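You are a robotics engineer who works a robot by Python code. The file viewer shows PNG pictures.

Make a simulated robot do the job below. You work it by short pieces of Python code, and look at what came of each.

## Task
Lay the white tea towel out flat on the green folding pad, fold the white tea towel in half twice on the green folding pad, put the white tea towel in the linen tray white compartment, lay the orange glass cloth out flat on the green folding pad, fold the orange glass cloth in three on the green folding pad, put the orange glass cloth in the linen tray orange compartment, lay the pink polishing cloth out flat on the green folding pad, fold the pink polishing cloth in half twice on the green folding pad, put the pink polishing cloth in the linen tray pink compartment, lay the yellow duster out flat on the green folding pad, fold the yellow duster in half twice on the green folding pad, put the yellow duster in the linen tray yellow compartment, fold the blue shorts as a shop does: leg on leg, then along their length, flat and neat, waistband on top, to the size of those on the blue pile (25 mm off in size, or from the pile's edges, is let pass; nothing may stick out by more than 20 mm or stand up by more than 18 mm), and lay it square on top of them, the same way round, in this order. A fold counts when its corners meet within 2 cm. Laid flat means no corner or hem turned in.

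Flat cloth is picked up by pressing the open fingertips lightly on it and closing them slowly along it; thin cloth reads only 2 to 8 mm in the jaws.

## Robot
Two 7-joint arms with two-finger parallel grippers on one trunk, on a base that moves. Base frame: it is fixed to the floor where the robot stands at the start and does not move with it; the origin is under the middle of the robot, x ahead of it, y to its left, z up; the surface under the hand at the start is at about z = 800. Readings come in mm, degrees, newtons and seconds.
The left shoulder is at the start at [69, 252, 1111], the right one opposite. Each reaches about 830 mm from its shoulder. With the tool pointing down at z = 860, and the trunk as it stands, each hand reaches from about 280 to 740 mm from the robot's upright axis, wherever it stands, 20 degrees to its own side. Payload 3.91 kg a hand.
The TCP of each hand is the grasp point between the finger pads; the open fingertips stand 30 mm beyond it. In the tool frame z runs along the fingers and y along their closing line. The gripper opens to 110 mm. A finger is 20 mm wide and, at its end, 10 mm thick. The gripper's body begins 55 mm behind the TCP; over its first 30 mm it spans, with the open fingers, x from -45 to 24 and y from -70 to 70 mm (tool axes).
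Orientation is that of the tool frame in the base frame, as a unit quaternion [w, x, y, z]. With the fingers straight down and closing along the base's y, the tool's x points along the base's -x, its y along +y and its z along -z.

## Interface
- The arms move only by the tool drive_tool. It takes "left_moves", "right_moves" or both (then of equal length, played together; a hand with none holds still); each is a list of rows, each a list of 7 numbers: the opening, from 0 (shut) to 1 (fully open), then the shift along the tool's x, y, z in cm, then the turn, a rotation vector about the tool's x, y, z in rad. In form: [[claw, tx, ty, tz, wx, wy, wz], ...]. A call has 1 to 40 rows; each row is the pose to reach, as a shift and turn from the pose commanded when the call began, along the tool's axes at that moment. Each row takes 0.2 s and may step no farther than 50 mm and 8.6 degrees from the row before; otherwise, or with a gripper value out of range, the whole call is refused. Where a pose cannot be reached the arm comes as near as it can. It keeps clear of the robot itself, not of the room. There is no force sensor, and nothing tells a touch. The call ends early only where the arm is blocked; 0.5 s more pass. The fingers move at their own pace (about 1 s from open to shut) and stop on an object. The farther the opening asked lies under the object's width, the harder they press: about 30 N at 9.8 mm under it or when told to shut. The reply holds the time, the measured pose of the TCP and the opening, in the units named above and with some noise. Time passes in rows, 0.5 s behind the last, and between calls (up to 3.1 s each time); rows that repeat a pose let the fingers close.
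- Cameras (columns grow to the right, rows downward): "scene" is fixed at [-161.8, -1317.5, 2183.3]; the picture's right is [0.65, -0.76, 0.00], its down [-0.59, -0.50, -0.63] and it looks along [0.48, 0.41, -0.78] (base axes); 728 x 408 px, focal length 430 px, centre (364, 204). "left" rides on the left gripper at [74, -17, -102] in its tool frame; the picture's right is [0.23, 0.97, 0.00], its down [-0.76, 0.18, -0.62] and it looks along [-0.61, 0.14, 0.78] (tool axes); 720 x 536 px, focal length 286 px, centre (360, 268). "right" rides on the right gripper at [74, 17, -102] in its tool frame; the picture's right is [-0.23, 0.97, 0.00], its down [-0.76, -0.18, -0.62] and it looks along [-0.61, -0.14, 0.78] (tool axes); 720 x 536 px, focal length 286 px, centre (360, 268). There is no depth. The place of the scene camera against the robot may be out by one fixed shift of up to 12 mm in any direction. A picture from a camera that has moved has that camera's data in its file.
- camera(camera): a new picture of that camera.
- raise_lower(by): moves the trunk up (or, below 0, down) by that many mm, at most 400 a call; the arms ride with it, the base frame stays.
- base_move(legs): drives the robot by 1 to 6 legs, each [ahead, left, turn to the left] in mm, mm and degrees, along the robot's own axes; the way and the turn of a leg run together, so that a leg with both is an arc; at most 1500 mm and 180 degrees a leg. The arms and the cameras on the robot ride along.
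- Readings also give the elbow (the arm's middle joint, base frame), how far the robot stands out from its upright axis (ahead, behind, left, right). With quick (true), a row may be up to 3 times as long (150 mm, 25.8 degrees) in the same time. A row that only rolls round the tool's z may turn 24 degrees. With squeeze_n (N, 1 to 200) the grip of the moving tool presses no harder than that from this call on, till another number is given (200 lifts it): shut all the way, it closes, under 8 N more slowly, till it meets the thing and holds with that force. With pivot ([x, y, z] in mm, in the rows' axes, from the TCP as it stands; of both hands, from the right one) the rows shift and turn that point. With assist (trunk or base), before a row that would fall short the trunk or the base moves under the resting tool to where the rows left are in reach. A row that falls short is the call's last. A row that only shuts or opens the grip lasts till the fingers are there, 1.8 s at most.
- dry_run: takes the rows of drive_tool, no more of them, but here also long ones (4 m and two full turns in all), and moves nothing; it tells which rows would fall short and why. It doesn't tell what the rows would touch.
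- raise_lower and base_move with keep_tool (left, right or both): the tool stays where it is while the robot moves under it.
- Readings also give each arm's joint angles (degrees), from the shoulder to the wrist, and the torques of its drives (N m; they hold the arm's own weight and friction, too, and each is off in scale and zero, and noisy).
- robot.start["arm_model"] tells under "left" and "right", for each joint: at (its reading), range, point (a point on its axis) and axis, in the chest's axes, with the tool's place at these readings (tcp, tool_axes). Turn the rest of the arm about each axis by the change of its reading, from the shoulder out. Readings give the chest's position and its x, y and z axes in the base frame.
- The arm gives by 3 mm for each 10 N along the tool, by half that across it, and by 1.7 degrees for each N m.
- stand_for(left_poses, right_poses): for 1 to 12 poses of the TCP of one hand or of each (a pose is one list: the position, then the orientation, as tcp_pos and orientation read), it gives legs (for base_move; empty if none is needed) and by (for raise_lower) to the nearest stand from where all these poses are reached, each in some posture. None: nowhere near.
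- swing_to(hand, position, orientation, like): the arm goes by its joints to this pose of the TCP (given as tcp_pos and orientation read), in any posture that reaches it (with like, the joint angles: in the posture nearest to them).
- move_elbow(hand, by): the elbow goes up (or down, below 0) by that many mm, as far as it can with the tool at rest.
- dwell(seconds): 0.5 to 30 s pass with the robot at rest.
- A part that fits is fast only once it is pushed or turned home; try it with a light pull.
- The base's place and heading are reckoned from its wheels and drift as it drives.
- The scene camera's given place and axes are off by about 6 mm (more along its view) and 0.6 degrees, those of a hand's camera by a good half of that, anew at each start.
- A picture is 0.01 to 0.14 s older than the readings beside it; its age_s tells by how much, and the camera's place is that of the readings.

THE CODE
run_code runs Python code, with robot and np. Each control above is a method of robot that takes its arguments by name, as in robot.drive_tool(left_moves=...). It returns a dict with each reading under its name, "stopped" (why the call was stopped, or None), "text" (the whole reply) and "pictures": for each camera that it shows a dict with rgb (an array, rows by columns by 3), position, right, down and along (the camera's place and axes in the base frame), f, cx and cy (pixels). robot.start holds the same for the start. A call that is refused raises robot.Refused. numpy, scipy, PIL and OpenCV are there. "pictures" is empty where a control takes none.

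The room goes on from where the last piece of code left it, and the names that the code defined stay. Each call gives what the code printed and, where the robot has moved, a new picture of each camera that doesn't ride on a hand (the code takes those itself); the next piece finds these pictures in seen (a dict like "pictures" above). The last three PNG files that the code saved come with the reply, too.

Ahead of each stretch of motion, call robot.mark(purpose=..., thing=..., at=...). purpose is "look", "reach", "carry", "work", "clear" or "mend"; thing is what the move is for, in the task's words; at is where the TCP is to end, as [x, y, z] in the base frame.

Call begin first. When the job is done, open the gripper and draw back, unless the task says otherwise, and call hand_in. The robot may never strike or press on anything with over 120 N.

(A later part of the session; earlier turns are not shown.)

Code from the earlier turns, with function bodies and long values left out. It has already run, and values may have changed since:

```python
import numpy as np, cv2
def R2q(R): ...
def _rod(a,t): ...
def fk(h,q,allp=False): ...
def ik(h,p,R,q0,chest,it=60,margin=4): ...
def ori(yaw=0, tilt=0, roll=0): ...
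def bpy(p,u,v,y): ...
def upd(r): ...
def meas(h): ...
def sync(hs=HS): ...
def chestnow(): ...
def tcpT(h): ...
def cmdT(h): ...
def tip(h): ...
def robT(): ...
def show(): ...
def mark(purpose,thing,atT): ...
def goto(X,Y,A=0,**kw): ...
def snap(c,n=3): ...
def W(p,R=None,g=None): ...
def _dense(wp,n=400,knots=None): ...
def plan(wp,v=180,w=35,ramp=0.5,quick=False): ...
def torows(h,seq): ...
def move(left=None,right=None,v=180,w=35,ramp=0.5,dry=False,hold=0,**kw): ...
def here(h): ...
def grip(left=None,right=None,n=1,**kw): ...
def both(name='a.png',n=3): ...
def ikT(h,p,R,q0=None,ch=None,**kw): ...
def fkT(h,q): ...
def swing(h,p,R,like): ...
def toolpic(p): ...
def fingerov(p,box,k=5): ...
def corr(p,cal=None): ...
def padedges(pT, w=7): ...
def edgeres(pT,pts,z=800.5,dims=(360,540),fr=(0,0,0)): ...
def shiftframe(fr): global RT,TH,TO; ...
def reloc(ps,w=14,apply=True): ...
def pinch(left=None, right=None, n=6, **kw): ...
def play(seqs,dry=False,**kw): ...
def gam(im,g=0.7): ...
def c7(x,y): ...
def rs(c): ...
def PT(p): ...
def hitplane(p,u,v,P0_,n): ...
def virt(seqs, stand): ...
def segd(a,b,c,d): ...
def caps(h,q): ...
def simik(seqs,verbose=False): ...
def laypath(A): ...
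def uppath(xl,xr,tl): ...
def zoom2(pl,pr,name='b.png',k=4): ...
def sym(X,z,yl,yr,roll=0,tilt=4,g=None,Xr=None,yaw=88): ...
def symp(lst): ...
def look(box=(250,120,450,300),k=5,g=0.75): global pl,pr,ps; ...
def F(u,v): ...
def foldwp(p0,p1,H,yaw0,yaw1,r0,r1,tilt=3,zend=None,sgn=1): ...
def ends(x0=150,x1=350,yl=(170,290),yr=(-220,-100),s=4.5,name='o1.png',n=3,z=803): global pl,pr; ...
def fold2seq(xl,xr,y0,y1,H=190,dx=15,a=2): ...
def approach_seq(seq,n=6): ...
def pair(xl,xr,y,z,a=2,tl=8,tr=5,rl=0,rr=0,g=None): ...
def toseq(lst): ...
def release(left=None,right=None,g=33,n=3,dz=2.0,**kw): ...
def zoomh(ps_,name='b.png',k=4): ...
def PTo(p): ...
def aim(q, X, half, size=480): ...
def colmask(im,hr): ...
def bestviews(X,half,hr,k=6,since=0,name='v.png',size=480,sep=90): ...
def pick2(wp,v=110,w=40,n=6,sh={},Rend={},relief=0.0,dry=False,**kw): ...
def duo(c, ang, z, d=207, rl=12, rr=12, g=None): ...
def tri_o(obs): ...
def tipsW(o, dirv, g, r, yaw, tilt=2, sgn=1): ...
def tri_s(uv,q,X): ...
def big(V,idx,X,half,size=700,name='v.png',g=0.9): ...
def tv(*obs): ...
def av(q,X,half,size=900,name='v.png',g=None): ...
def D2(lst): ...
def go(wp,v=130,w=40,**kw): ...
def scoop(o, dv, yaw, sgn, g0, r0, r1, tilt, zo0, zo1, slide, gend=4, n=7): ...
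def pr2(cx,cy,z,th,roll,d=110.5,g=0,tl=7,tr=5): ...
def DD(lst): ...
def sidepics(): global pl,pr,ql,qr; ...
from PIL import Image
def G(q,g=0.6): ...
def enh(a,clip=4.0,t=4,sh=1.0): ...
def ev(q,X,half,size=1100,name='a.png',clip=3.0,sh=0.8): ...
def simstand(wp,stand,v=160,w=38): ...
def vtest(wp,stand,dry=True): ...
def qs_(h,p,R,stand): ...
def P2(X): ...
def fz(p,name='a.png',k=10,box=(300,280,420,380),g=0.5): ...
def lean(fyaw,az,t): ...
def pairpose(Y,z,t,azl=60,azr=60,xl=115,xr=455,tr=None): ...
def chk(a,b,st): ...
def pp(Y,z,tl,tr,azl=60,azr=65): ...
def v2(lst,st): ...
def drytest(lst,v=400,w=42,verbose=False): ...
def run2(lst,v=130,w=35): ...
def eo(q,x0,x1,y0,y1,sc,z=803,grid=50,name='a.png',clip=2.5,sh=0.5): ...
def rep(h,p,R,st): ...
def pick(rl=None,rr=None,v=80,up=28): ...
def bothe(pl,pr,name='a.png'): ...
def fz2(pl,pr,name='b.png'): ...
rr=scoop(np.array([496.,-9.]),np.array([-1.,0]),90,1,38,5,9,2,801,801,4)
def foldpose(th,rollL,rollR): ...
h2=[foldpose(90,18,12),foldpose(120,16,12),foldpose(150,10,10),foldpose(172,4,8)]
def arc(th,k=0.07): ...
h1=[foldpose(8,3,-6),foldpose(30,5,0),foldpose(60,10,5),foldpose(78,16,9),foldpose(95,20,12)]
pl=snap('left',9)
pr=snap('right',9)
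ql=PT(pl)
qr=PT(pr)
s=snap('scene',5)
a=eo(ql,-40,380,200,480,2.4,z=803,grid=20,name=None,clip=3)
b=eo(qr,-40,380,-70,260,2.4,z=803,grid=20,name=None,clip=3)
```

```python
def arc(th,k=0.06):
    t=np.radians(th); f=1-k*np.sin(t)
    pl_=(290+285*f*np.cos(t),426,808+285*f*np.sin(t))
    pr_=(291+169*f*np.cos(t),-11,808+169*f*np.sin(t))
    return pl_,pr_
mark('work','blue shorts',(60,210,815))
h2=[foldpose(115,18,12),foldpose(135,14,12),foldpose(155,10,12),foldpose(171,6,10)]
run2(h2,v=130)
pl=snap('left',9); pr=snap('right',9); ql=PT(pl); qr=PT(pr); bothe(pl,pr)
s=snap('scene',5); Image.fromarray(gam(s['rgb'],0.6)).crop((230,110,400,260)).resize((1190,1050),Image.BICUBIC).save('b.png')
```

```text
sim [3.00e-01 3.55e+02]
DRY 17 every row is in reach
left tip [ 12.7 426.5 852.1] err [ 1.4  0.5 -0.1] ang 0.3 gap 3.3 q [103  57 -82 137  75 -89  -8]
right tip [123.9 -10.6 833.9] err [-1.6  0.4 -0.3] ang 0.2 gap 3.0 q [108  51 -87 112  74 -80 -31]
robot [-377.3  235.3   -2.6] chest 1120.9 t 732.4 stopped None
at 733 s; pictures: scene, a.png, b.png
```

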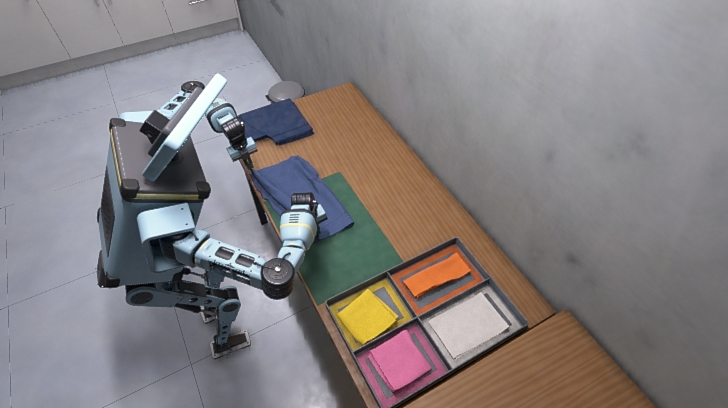

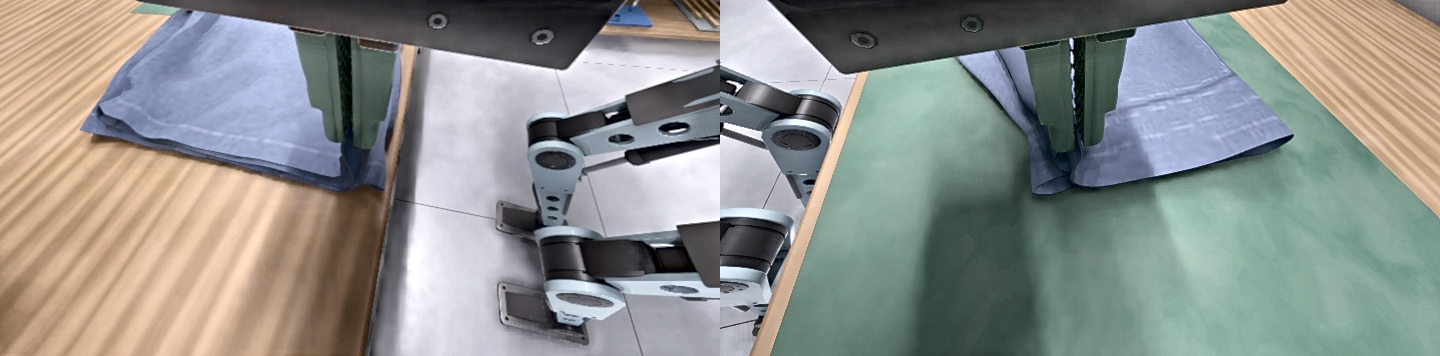

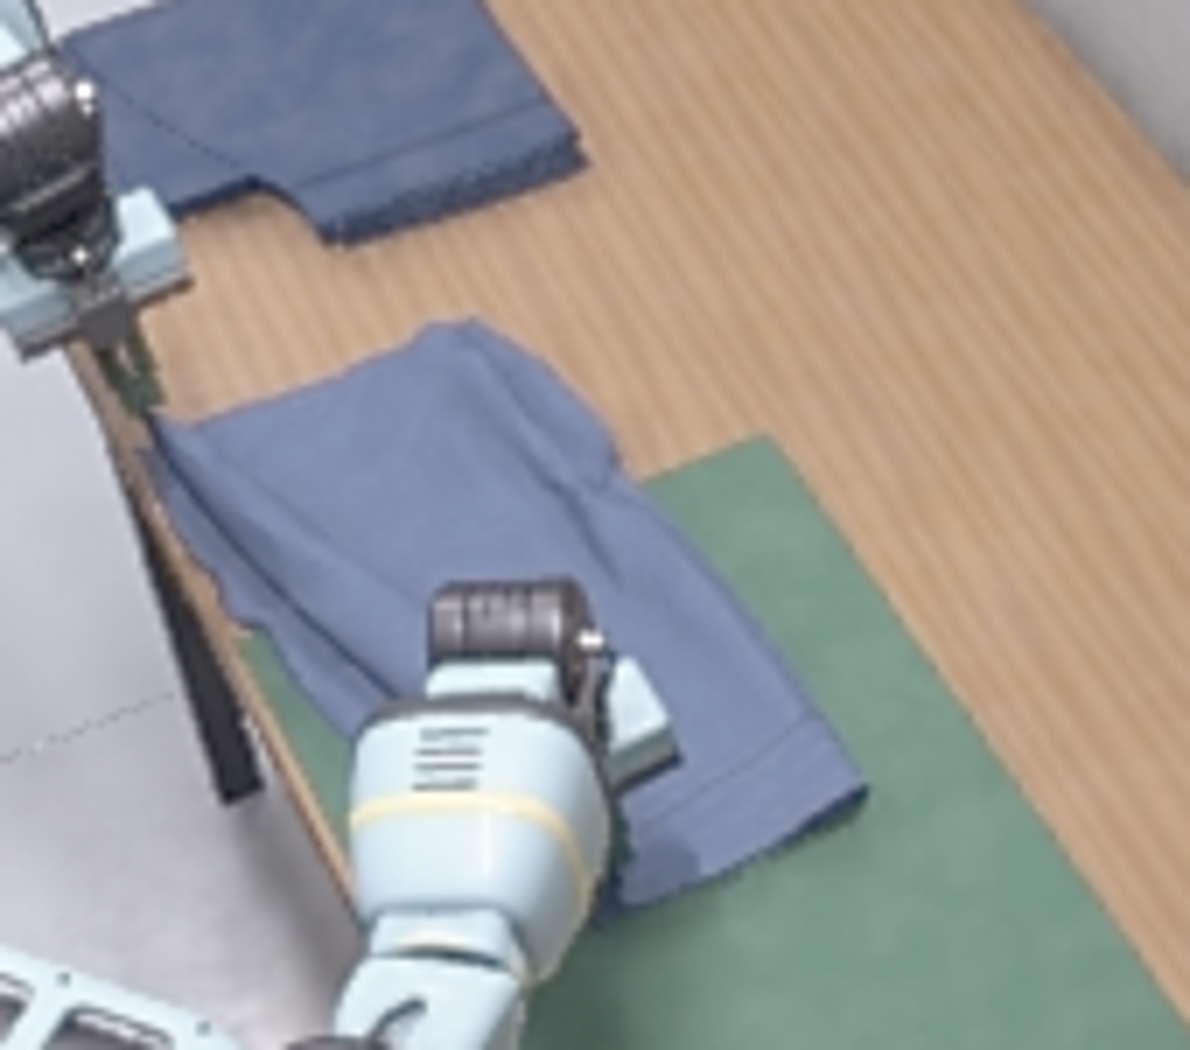

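```python
s=snap('scene',16); qs=PT(s)
_=eo(qs,-40,340,-60,480,2.4,z=810,grid=20,name='b.png',clip=3)
ev(ql,(150,350,815),150,1000,'a.png',clip=3); ev(qr,(110,60,820),110,1000,'v.png',clip=3)
```

```text
at 733 s; pictures: b.png, a.png, v.png
```

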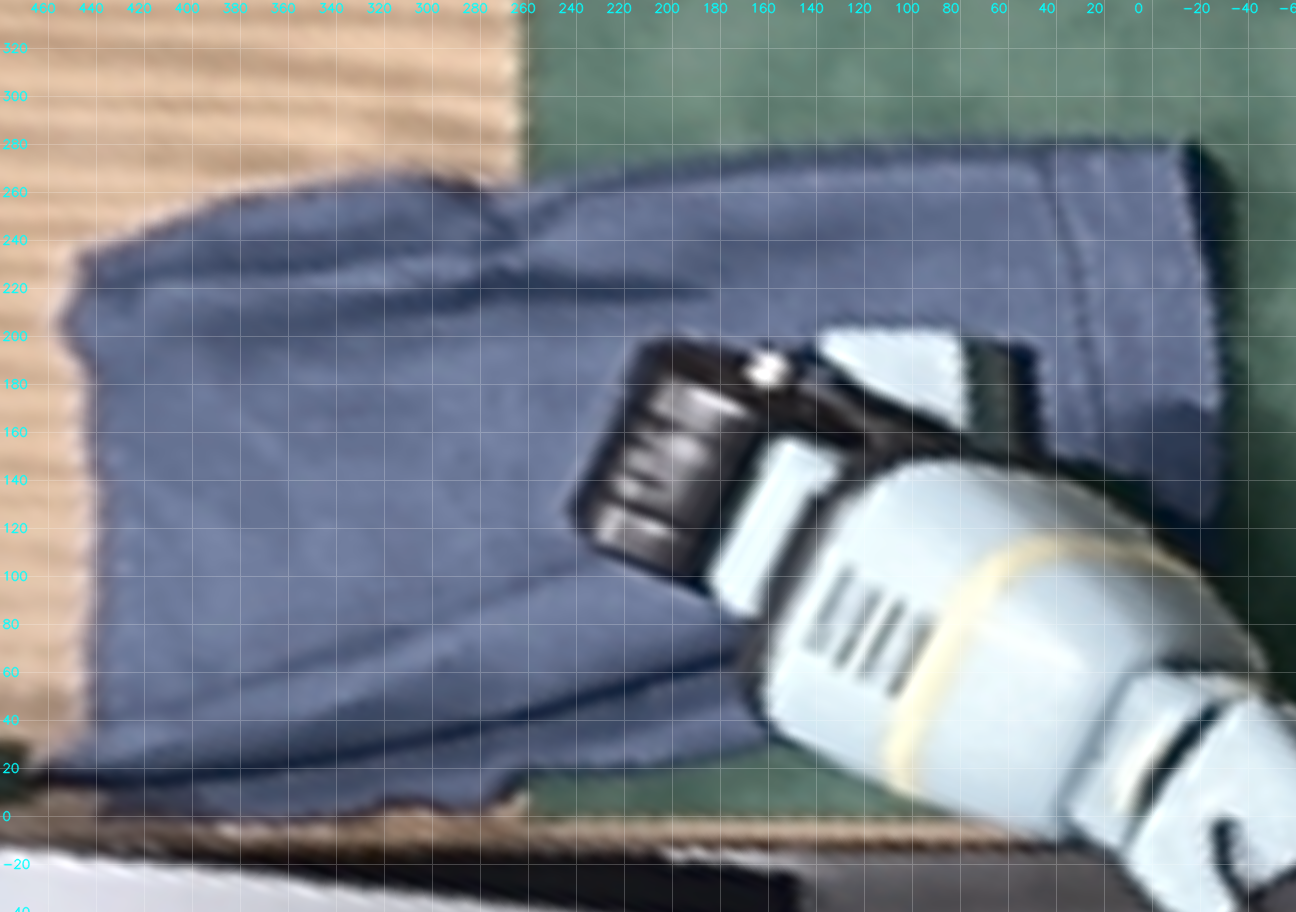

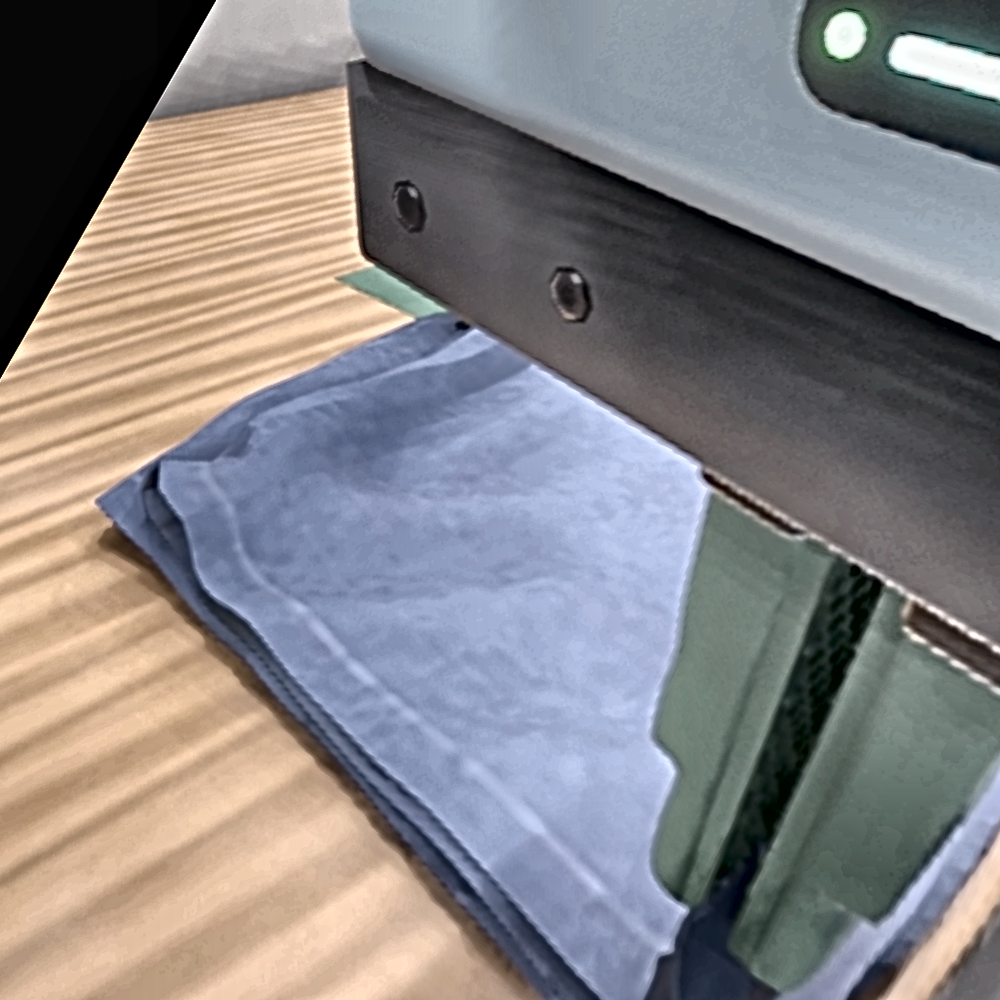

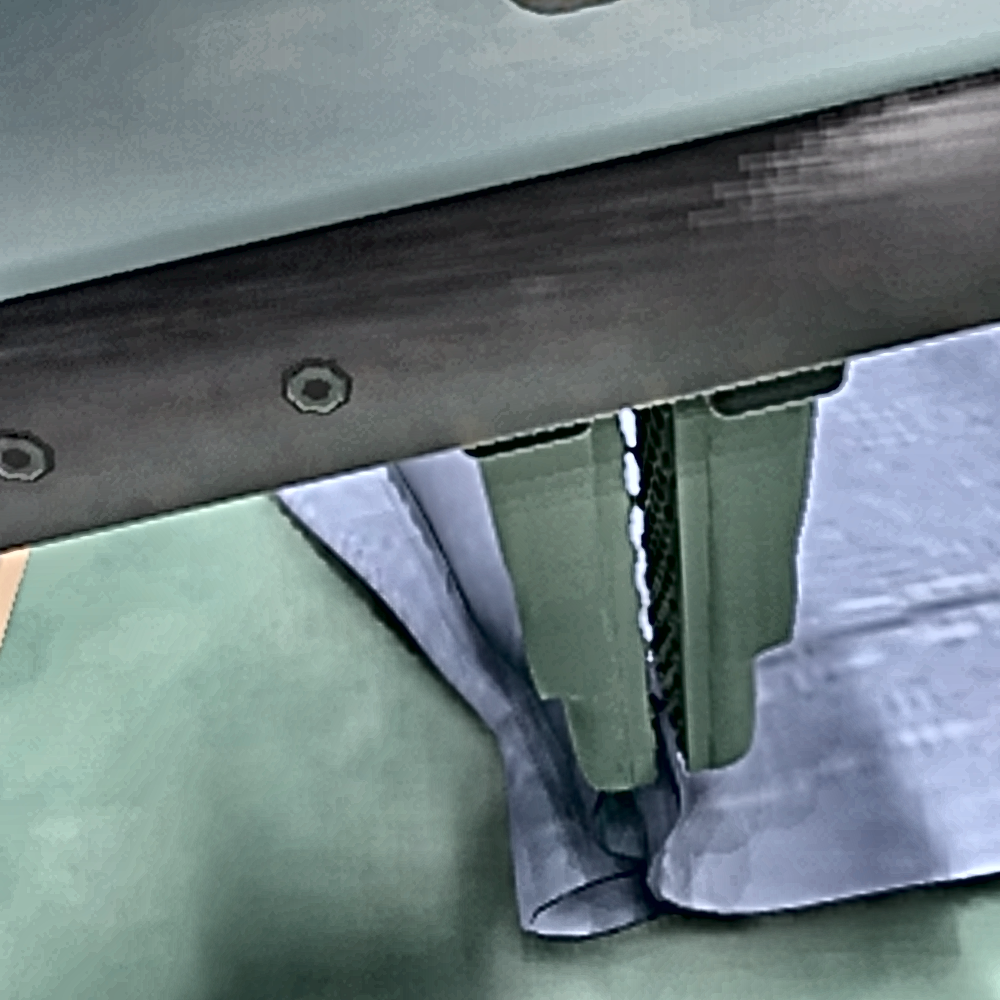

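```python
Rl=ori(-90,3,8); Rr=ori(90,3,-12)
go({'left':[W((6,426,830),Rl,0),W((4,426,813),Rl,0)],'right':[W((121,-11,824),Rr,0),W((120,-11,814),Rr,0)]},v=50,w=38)
mark('reach','blue shorts',(90,200,900))
go({'right':[W((113,-11,814),Rr,14),W((105,-11,814),Rr,26),W((100,-11,816),Rr,32),W((100,-8,845),Rr,36),W((110,90,905),ori(90,4,0),50),W((110,190,910),ori(90,4,0),60)]},v=130,w=38)
pl=snap('left',9); pr=snap('right',9); ql=PT(pl); qr=PT(pr); bothe(pl,pr); print(qr['position'])
_=eo(qr,-30,330,100,460,3,z=812,grid=20,name='b.png',clip=3)
```

```text
sim [3.000e-01 3.618e+02]
DRY 7 every row is in reach
left tip [  3.6 425.3 811.8] err [-0.5 -0.6 -1.3] ang 0.3 gap 3.3 q [ 98  57 -85 138  65 -86  -7]
right tip [118.5  -9.  811.7] err [-1.5  2.  -2.3] ang 0.4 gap 3.0 q [105  52 -88 114  70 -77 -28]
robot [-377.4  235.3   -2.6] chest 1120.9 t 734.3 stopped None
sim [1.000e-01 1.822e+02]
DRY 13 every row is in reach
left tip [  3.4 425.2 812.3] err [-0.7 -0.7 -0.8] ang 0.3 gap 3.3 q [100  57 -87 138  65 -85  -6]
right tip [109.  190.7 909.5] err [-1.2  0.7 -0.5] ang 0.4 gap 59.1 q [115  19 -83  97  88 -92 -15]
robot [-377.4  235.3   -2.6] chest 1121.1 t 738.3 stopped None
[  92.89905277  105.97128709 1036.33524951]
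at 738 s; pictures: scene, a.png, b.png
```

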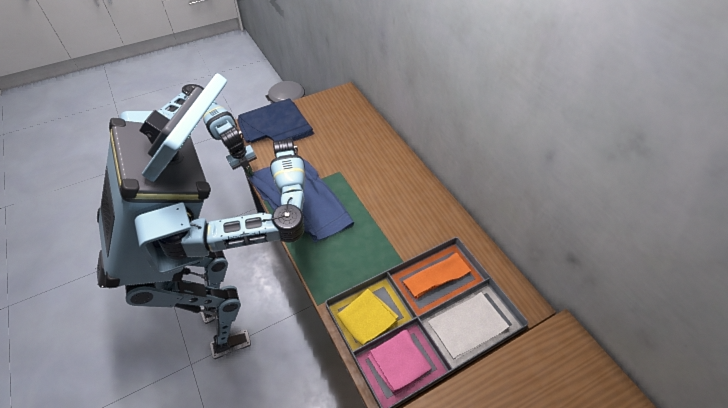

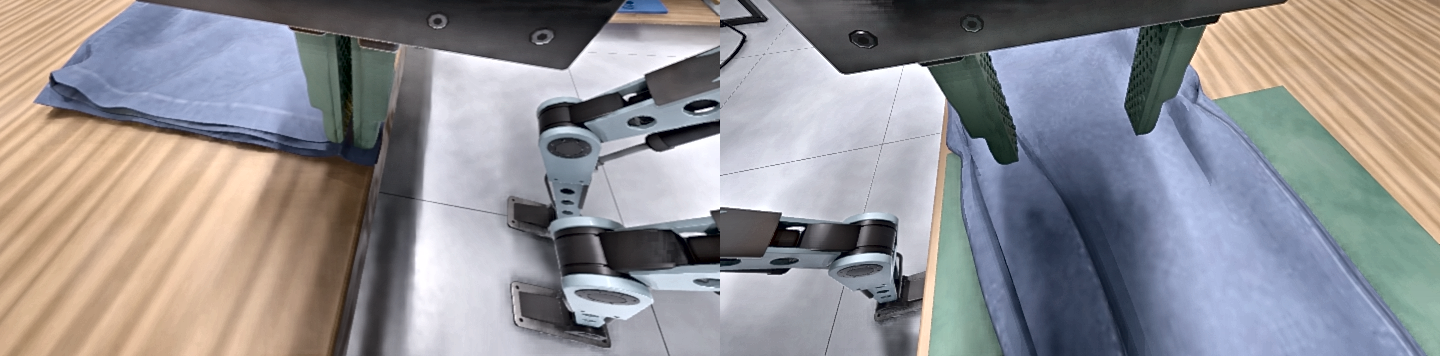

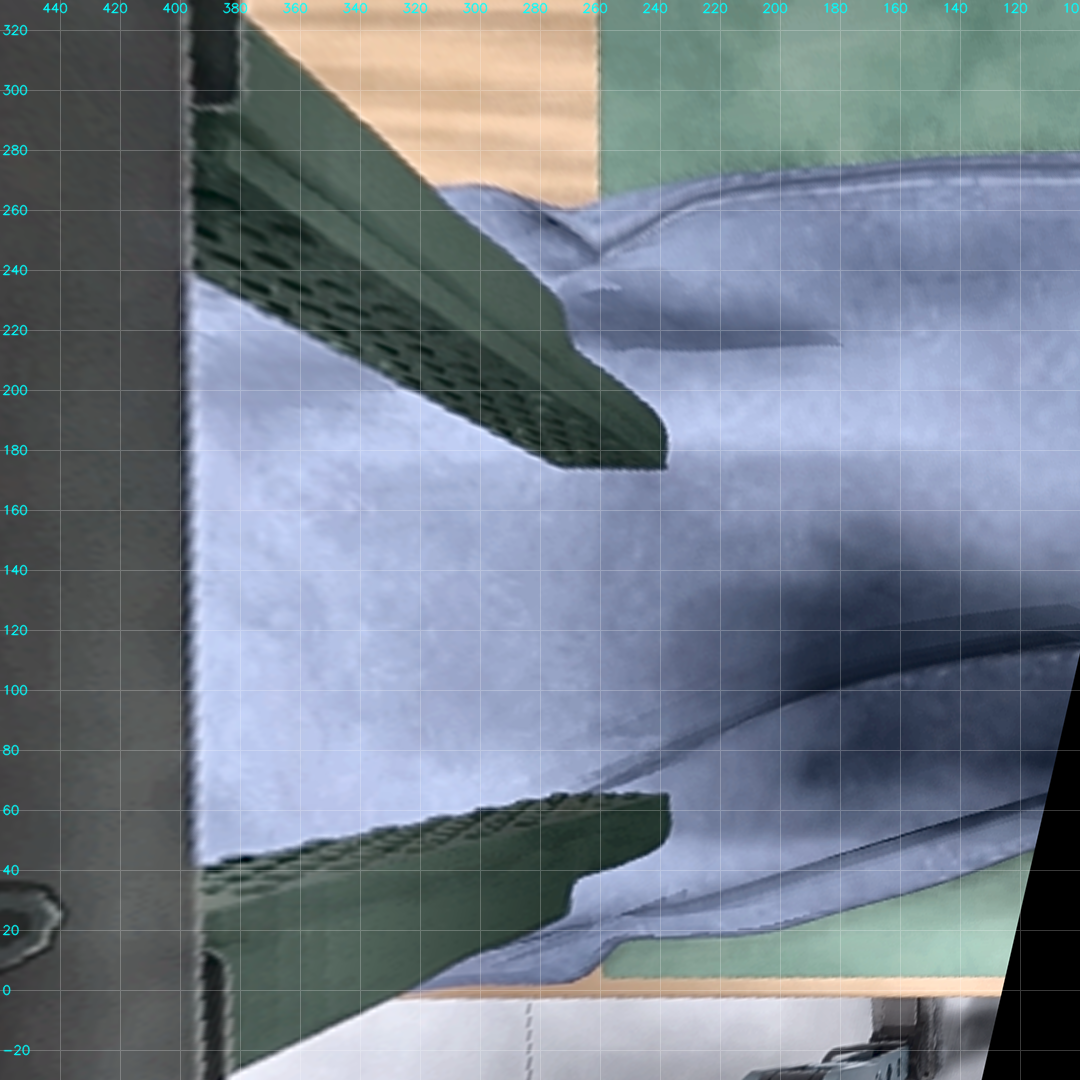

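```python
mark('clear','blue shorts',(120,400,950))
go({'left':[W((-3,426,812),Rl,14),W((-10,426,812),Rl,26),W((-13,426,815),Rl,32),W((-10,428,845),Rl,36),W((60,440,920),ori(-90,4,3),55),W((130,400,960),ori(-90,4,0),70)],
    'right':[W((110,190,910),ori(90,4,0),60)]*3+[W((115,170,915),ori(90,4,0),60),W((135,110,935),ori(90,4,0),65),W((160,50,960),ori(90,4,0),70)]},v=130,w=38)
pl=snap('left',12); pr=snap('right',12); ql=PT(pl); qr=PT(pr); bothe(pl,pr); print(ql['position'],qr['position'])
print(reloc([pl,pr],apply=False))
a=eo(ql,-30,330,-50,470,2.4,z=808,grid=20,name=None,clip=3); b=eo(qr,-30,330,-50,470,2.4,z=808,grid=20,name=None,clip=3)
Image.fromarray(np.vstack([a,b])).save('b.png'); QL6,QR6=ql,qr
```

```text
sim [  8. 183.]
DRY 13 every row is in reach
left tip [129.4 400.3 962.1] err [-0.6  0.3  2.1] ang 0.2 gap 69.9 q [117  42 -76 105  94 -99 -24]
right tip [158.5  49.1 960.4] err [-1.6 -0.9  0.4] ang 0.3 gap 69.4 q [120  35 -80  93  94 -97 -34]
robot [-377.4  235.3   -2.6] chest 1120.8 t 741.5 stopped None
[ 110.20550557  484.56146374 1088.2132522 ] [ 143.30617832  -33.14107937 1087.52790565]
reloc [-0.81 -1.27  0.07] [[5, 2, 0, 1], [3, 17, 0, 14]] res 0.88
None
at 742 s; pictures: scene, a.png, b.png
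```

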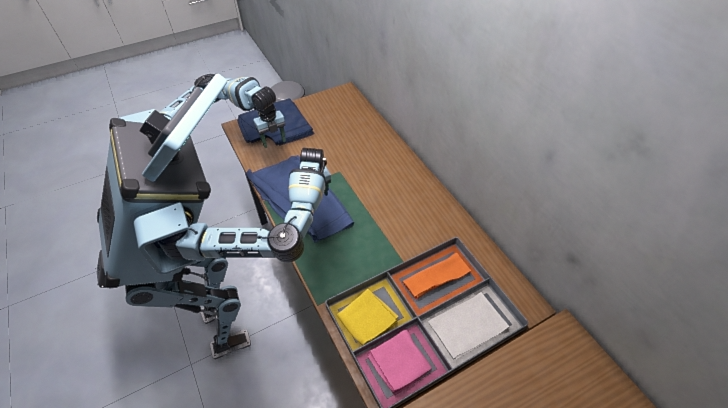

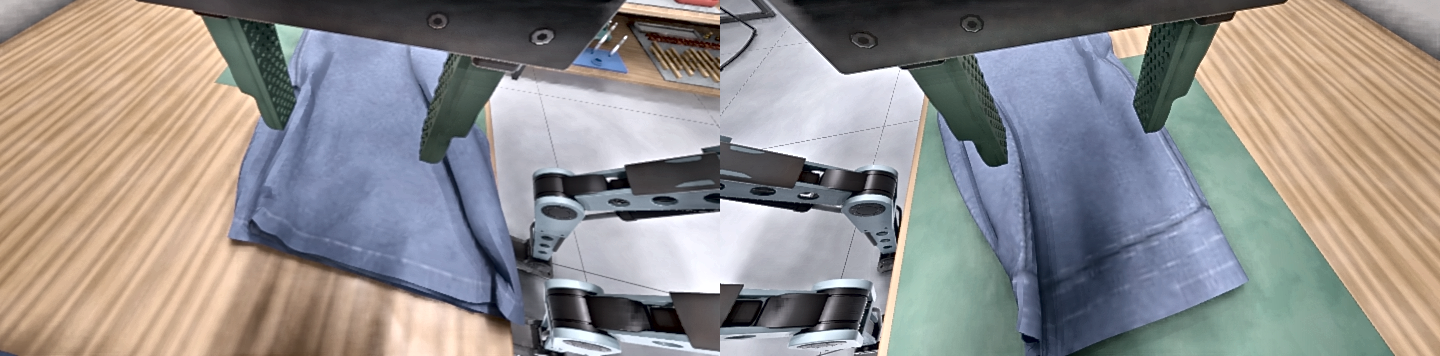

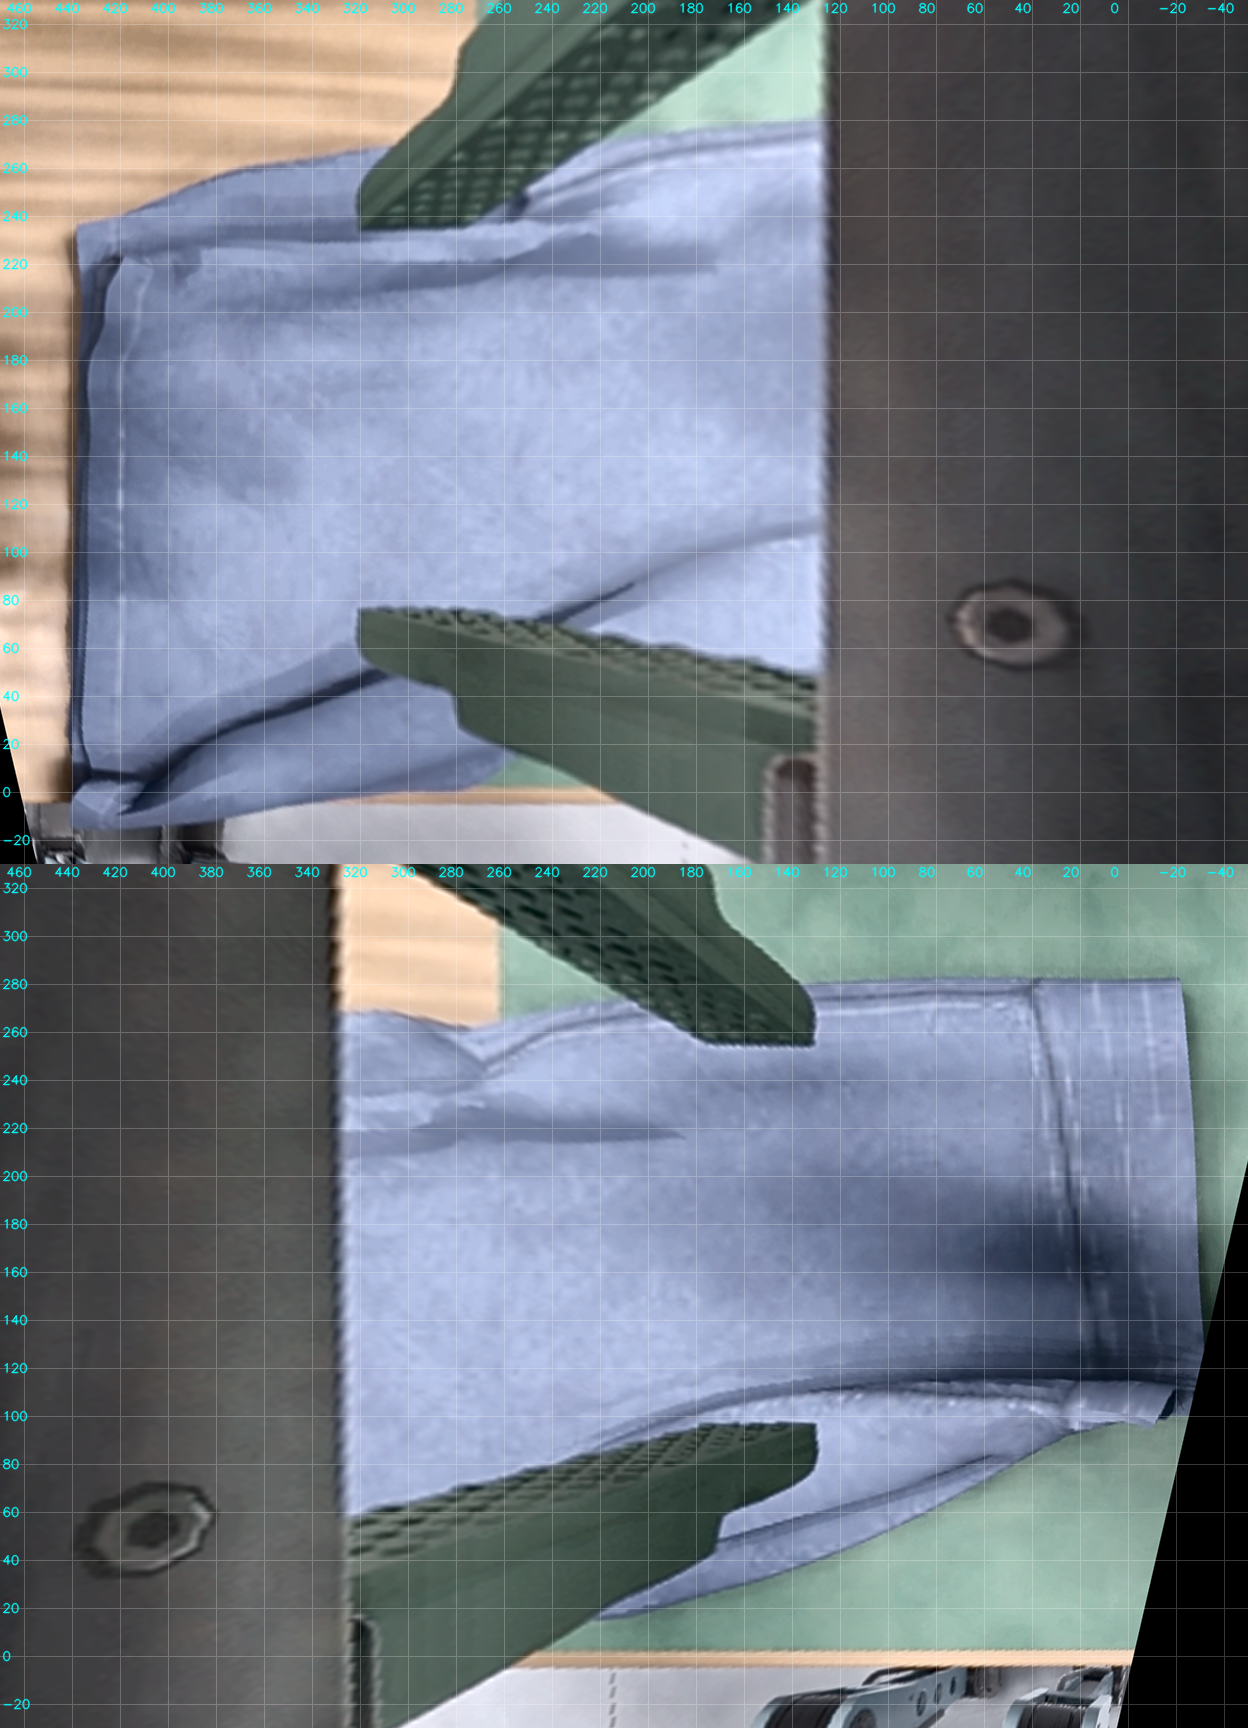

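```python
sync(['left','right'])
mark('mend','blue shorts',(150,260,865))
wp={'left':[W((190,340,915),ori(-90,10,2),45),W((232,300,865),ori(-90,16,2),38)],
    'right':[W((105,150,915),ori(95,10,0),45),W((68,222,865),ori(103,14,0),38)]}
go(wp,v=140,w=38)
pl=snap('left',12); pr=snap('right',12); ql=PT(pl); qr=PT(pr); print(ql['position'],qr['position'])
V14=ev(ql,(238,285,815),70,1000,'a.png',clip=3); V15=ev(qr,(60,230,815),80,1000,'b.png',clip=3)
a=eo(ql,170,310,200,400,4,z=812,grid=10,name=None,clip=3); b=eo(qr,-10,130,140,340,4,z=812,grid=10,name=None,clip=3)
Image.fromarray(np.vstack([a,b])).save('v.png')
```

```text
sim [ 0.3 62.4]
DRY 11 every row is in reach
left tip [232.7 297.9 862.5] err [ 0.8 -2.  -2.5] ang 0.3 gap 38.3 q [107  25 -77  77  86 -81 -38]
right tip [ 68.2 223.3 864.1] err [ 0.2  1.3 -0.9] ang 0.4 gap 38.0 q [108  21 -83 103  87 -82 -24]
robot [-377.4  235.3   -2.6] chest 1119.9 t 744.1 stopped None
[209.55923288 408.02605251 968.68405746] [ 77.99795849 119.34354302 976.08825327]
at 744 s; pictures: scene, a.png, b.png, v.png
```

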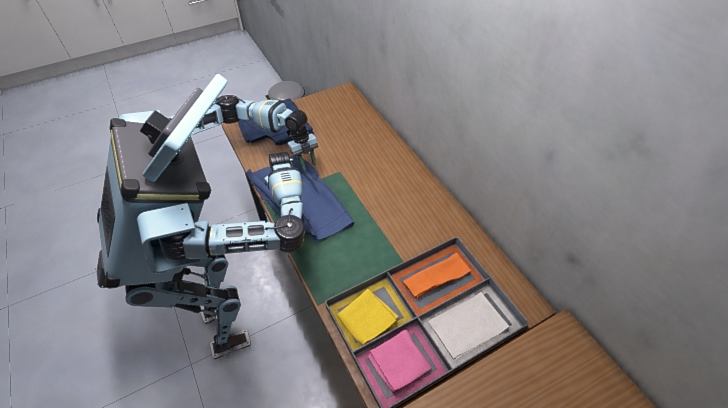

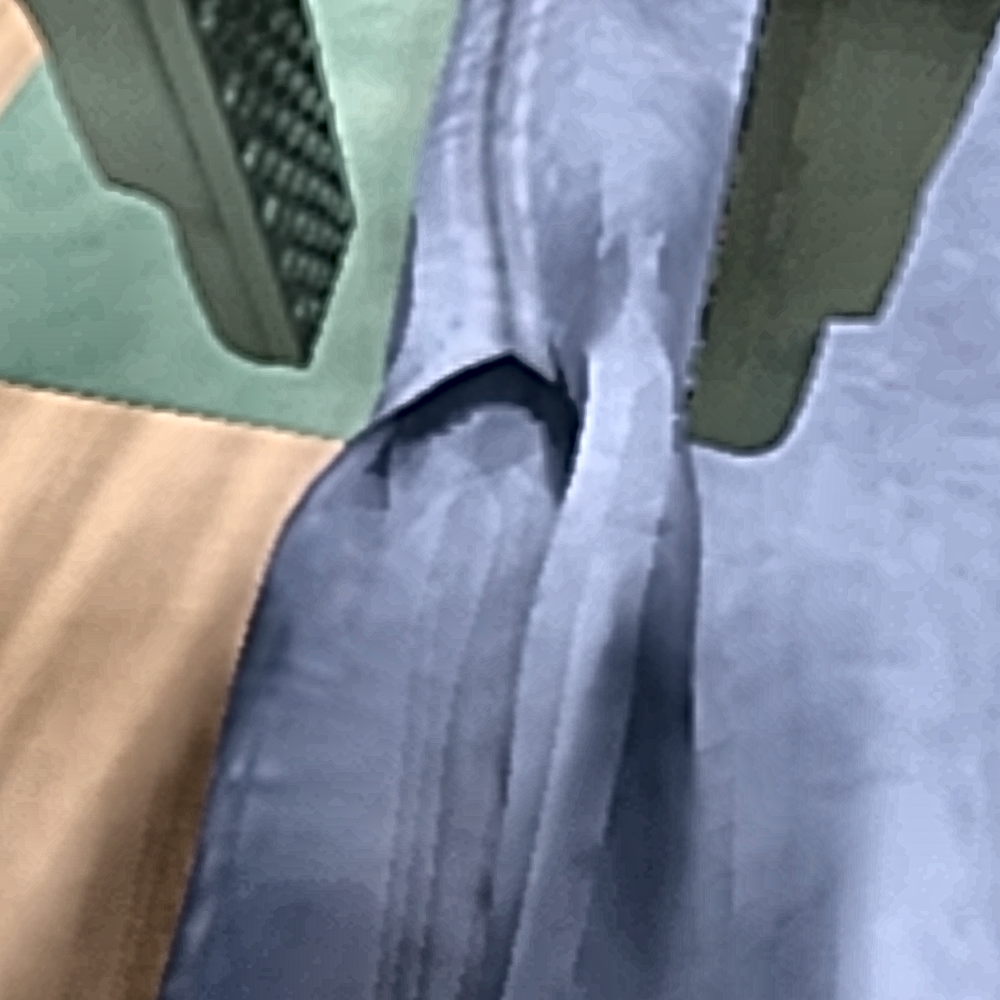

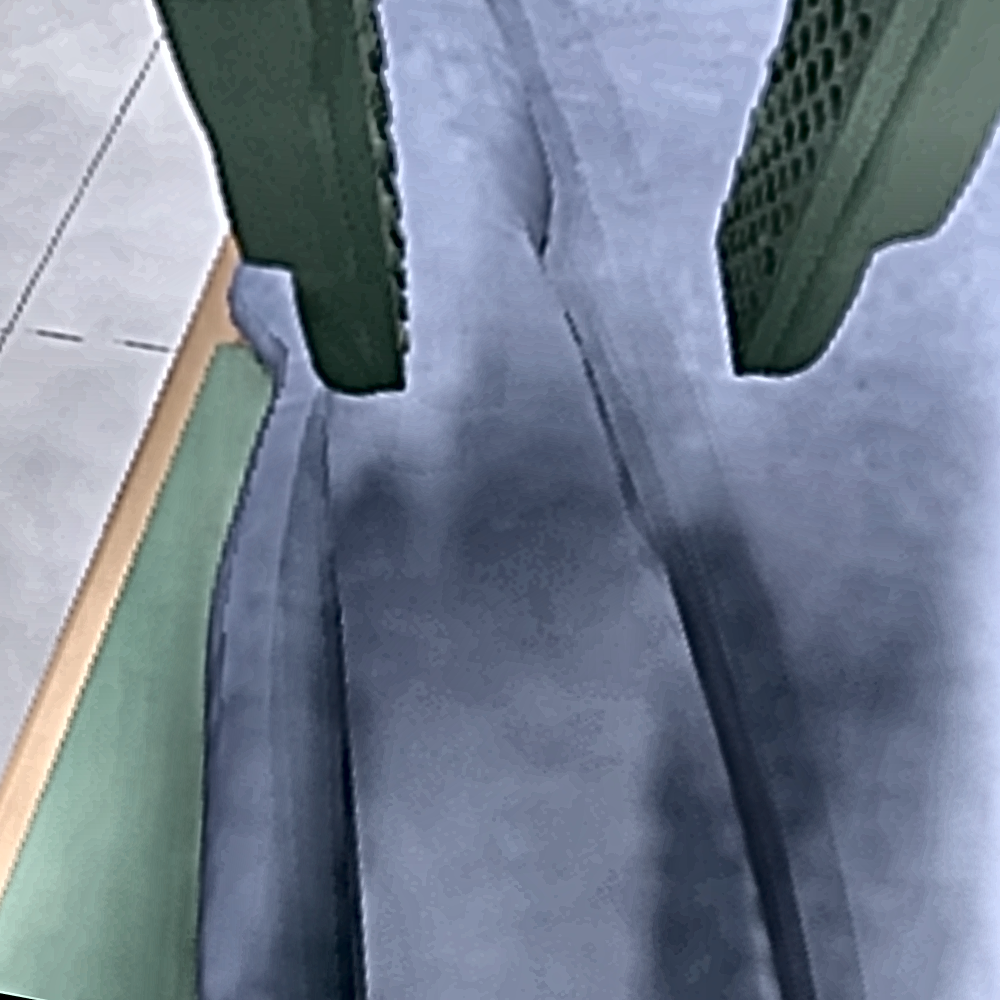

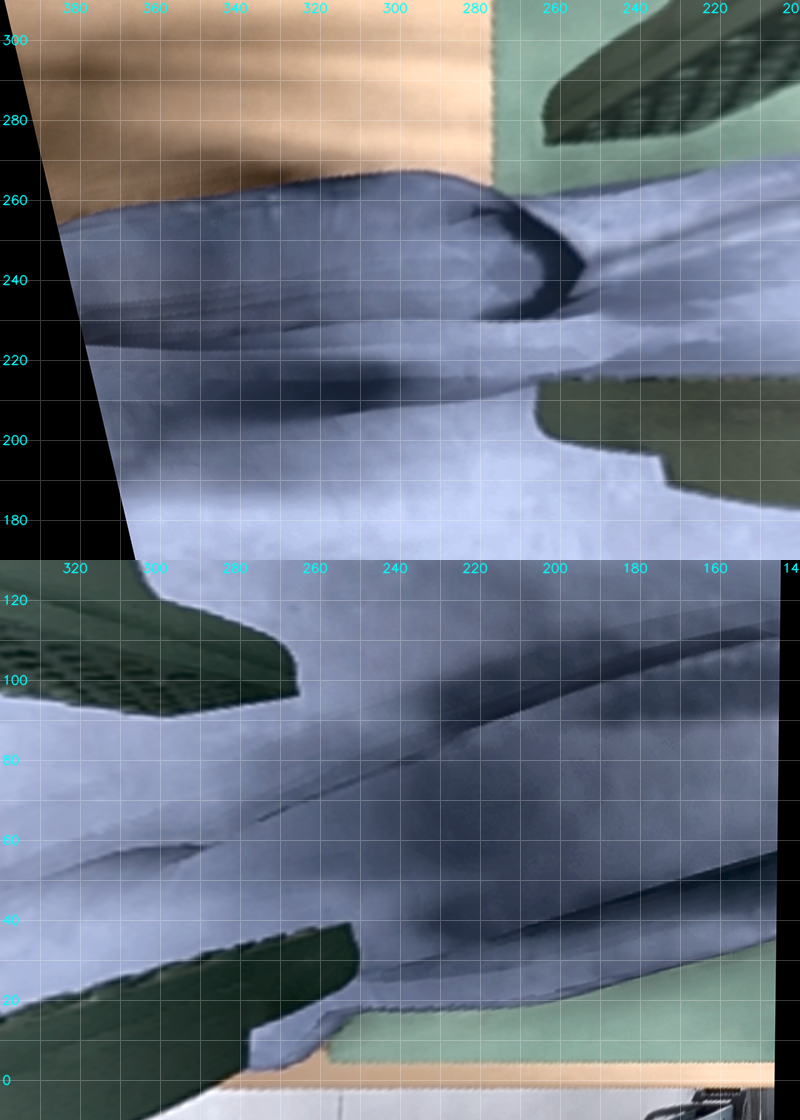

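```python
sync(['left','right'])
dvr=np.array([np.cos(np.radians(201)),np.sin(np.radians(201))])
rr=scoop(np.array([103.,214.]),dvr,111,1,36,5,8,12,810.5,810.5,4)
rl=scoop(np.array([240.,292.]),np.array([-1.,0]),-90,-1,36,0,3,15,812,811.5,8)
pick(rl,rr,up=25)
go({'left':[W((220,292,835),ori(-90,15,-2),0),W((235,291,850),ori(-90,15,0),0)],
    'right':[W((80,205,835),ori(111,12,6),0),W((62,198,860),ori(108,12,2),0)]},v=60,w=38)
pl=snap('left',9); pr=snap('right',9); ql=PT(pl); qr=PT(pr); bothe(pl,pr); fz2(pl,pr)
```

```text
sim [ 0.2 42.4]
DRY 15 every row is in reach
left tip [212.8 294.1 813.4] err [-1.3  2.   1.9] ang 0.3 gap 8.7 q [103  23 -78  75  86 -81 -39]
right tip [ 75.1 203.5 812. ] err [-0.1  0.   1.2] ang 0.5 gap 2.5 q [105  18 -87  92  91 -85 -42]
robot [-377.3  235.3   -2.6] chest 1119.8 t 747.2 stopped None
sim [ 0.2 45.1]
DRY 8 every row is in reach
left tip [233.6 293.  851.9] err [-1.5  1.9  1.9] ang 0.2 gap 8.7 q [107  22 -78  73  86 -82 -39]
right tip [ 61.8 199.6 861.1] err [-0.1  1.6  1.1] ang 0.4 gap 2.5 q [109  23 -84 104  89 -85 -31]
robot [-377.4  235.3   -2.6] chest 1120.5 t 749.2 stopped None
at 749 s; pictures: scene, a.png, b.png
```

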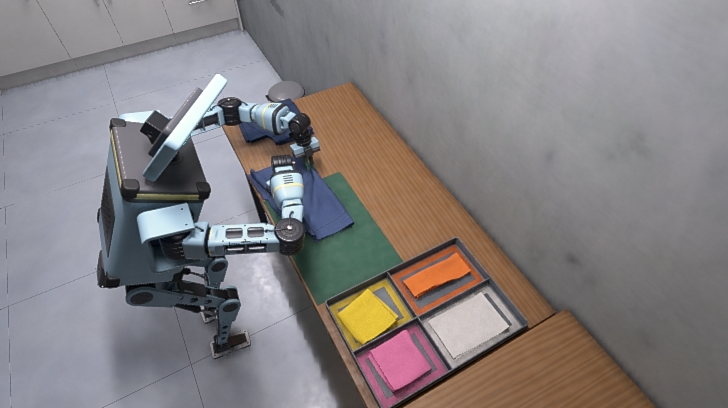

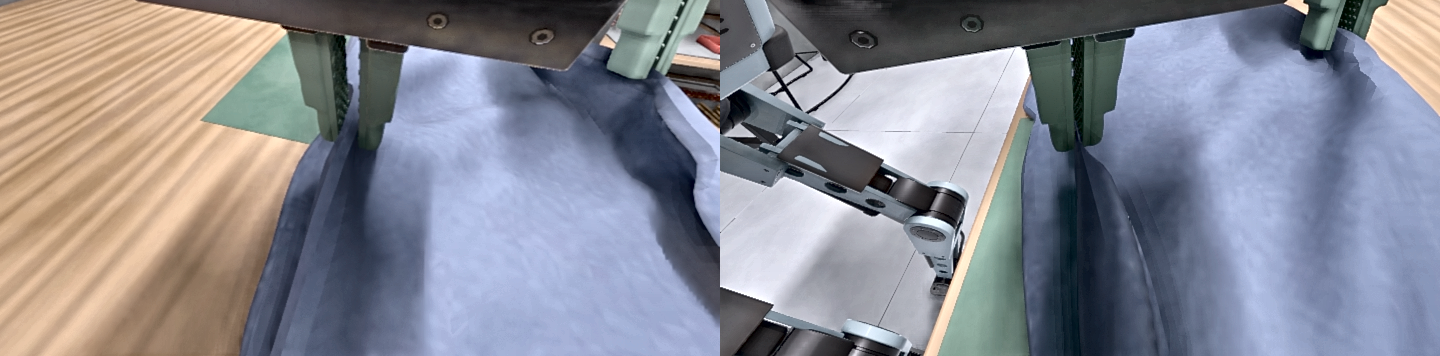

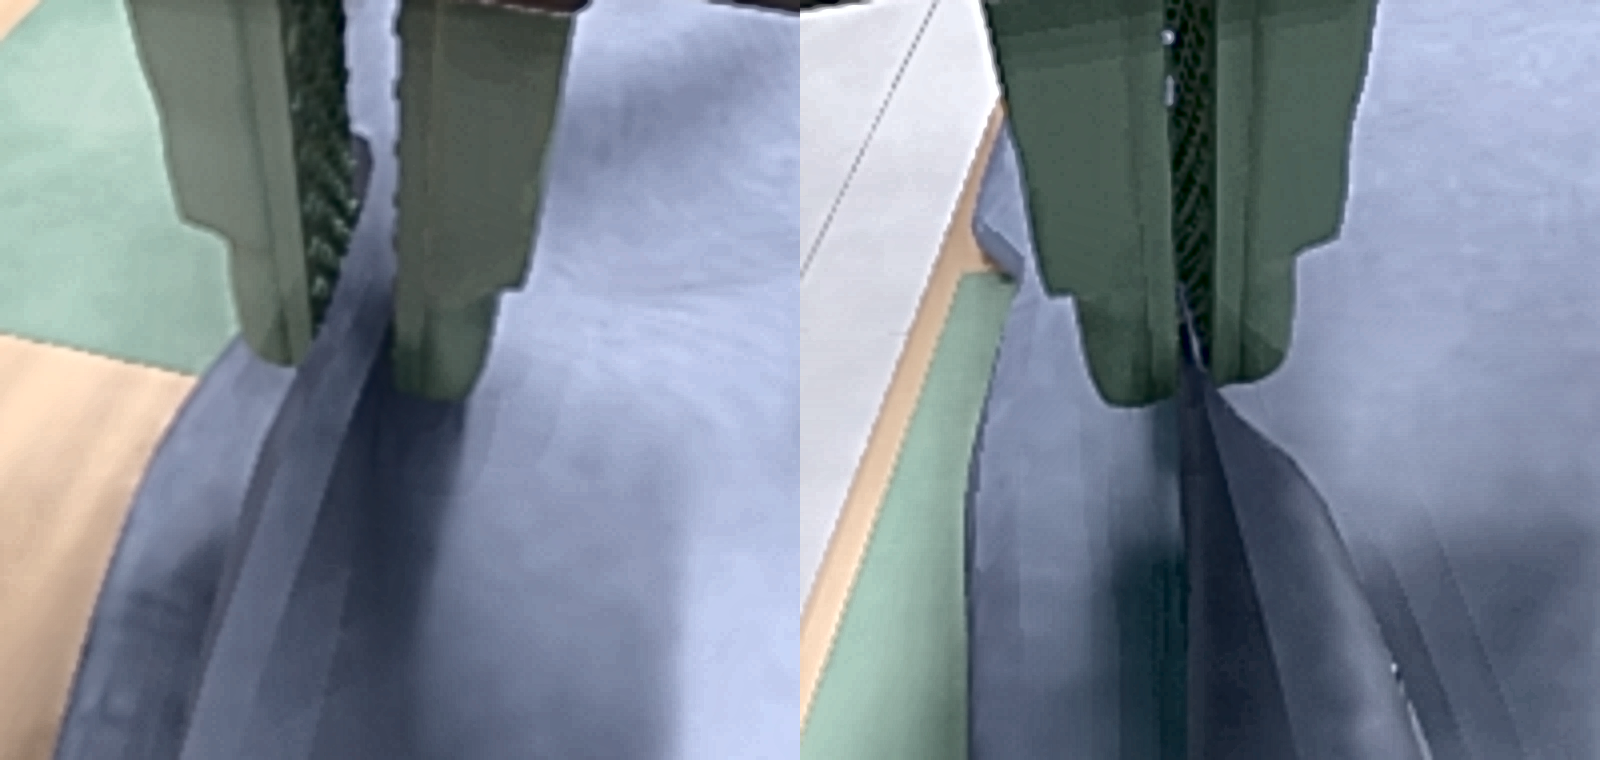

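```python
go({'left':[W((250,292,852),ori(-90,15,2),0),W((258,292,838),ori(-90,15,4),0)],
    'right':[W((44,199,862),ori(103,12,-4),0),W((33,200,840),ori(100,12,-8),0)]},v=50,w=38)
pl=snap('left',9); pr=snap('right',9); ql=PT(pl); qr=PT(pr); bothe(pl,pr); fz2(pl,pr)
s=snap('scene',9); Image.fromarray(enh(gam(s['rgb'],0.6),2,4,0)).crop((230,110,400,260)).resize((1190,1050),Image.BICUBIC).save('v.png')
```

```text
sim [ 0.1 72.7]
DRY 8 every row is in reach
left tip [256.2 292.  837.8] err [-1.9  0.  -0.2] ang 0.2 gap 8.7 q [106  22 -78  70  83 -78 -40]
right tip [ 35.7 200.3 839.8] err [ 2.7  0.4 -0.2] ang 0.2 gap 2.5 q [107  27 -88 119  73 -80 -10]
robot [-377.4  235.3   -2.6] chest 1120.0 t 751.3 stopped None
at 751 s; pictures: scene, a.png, b.png, v.png
```

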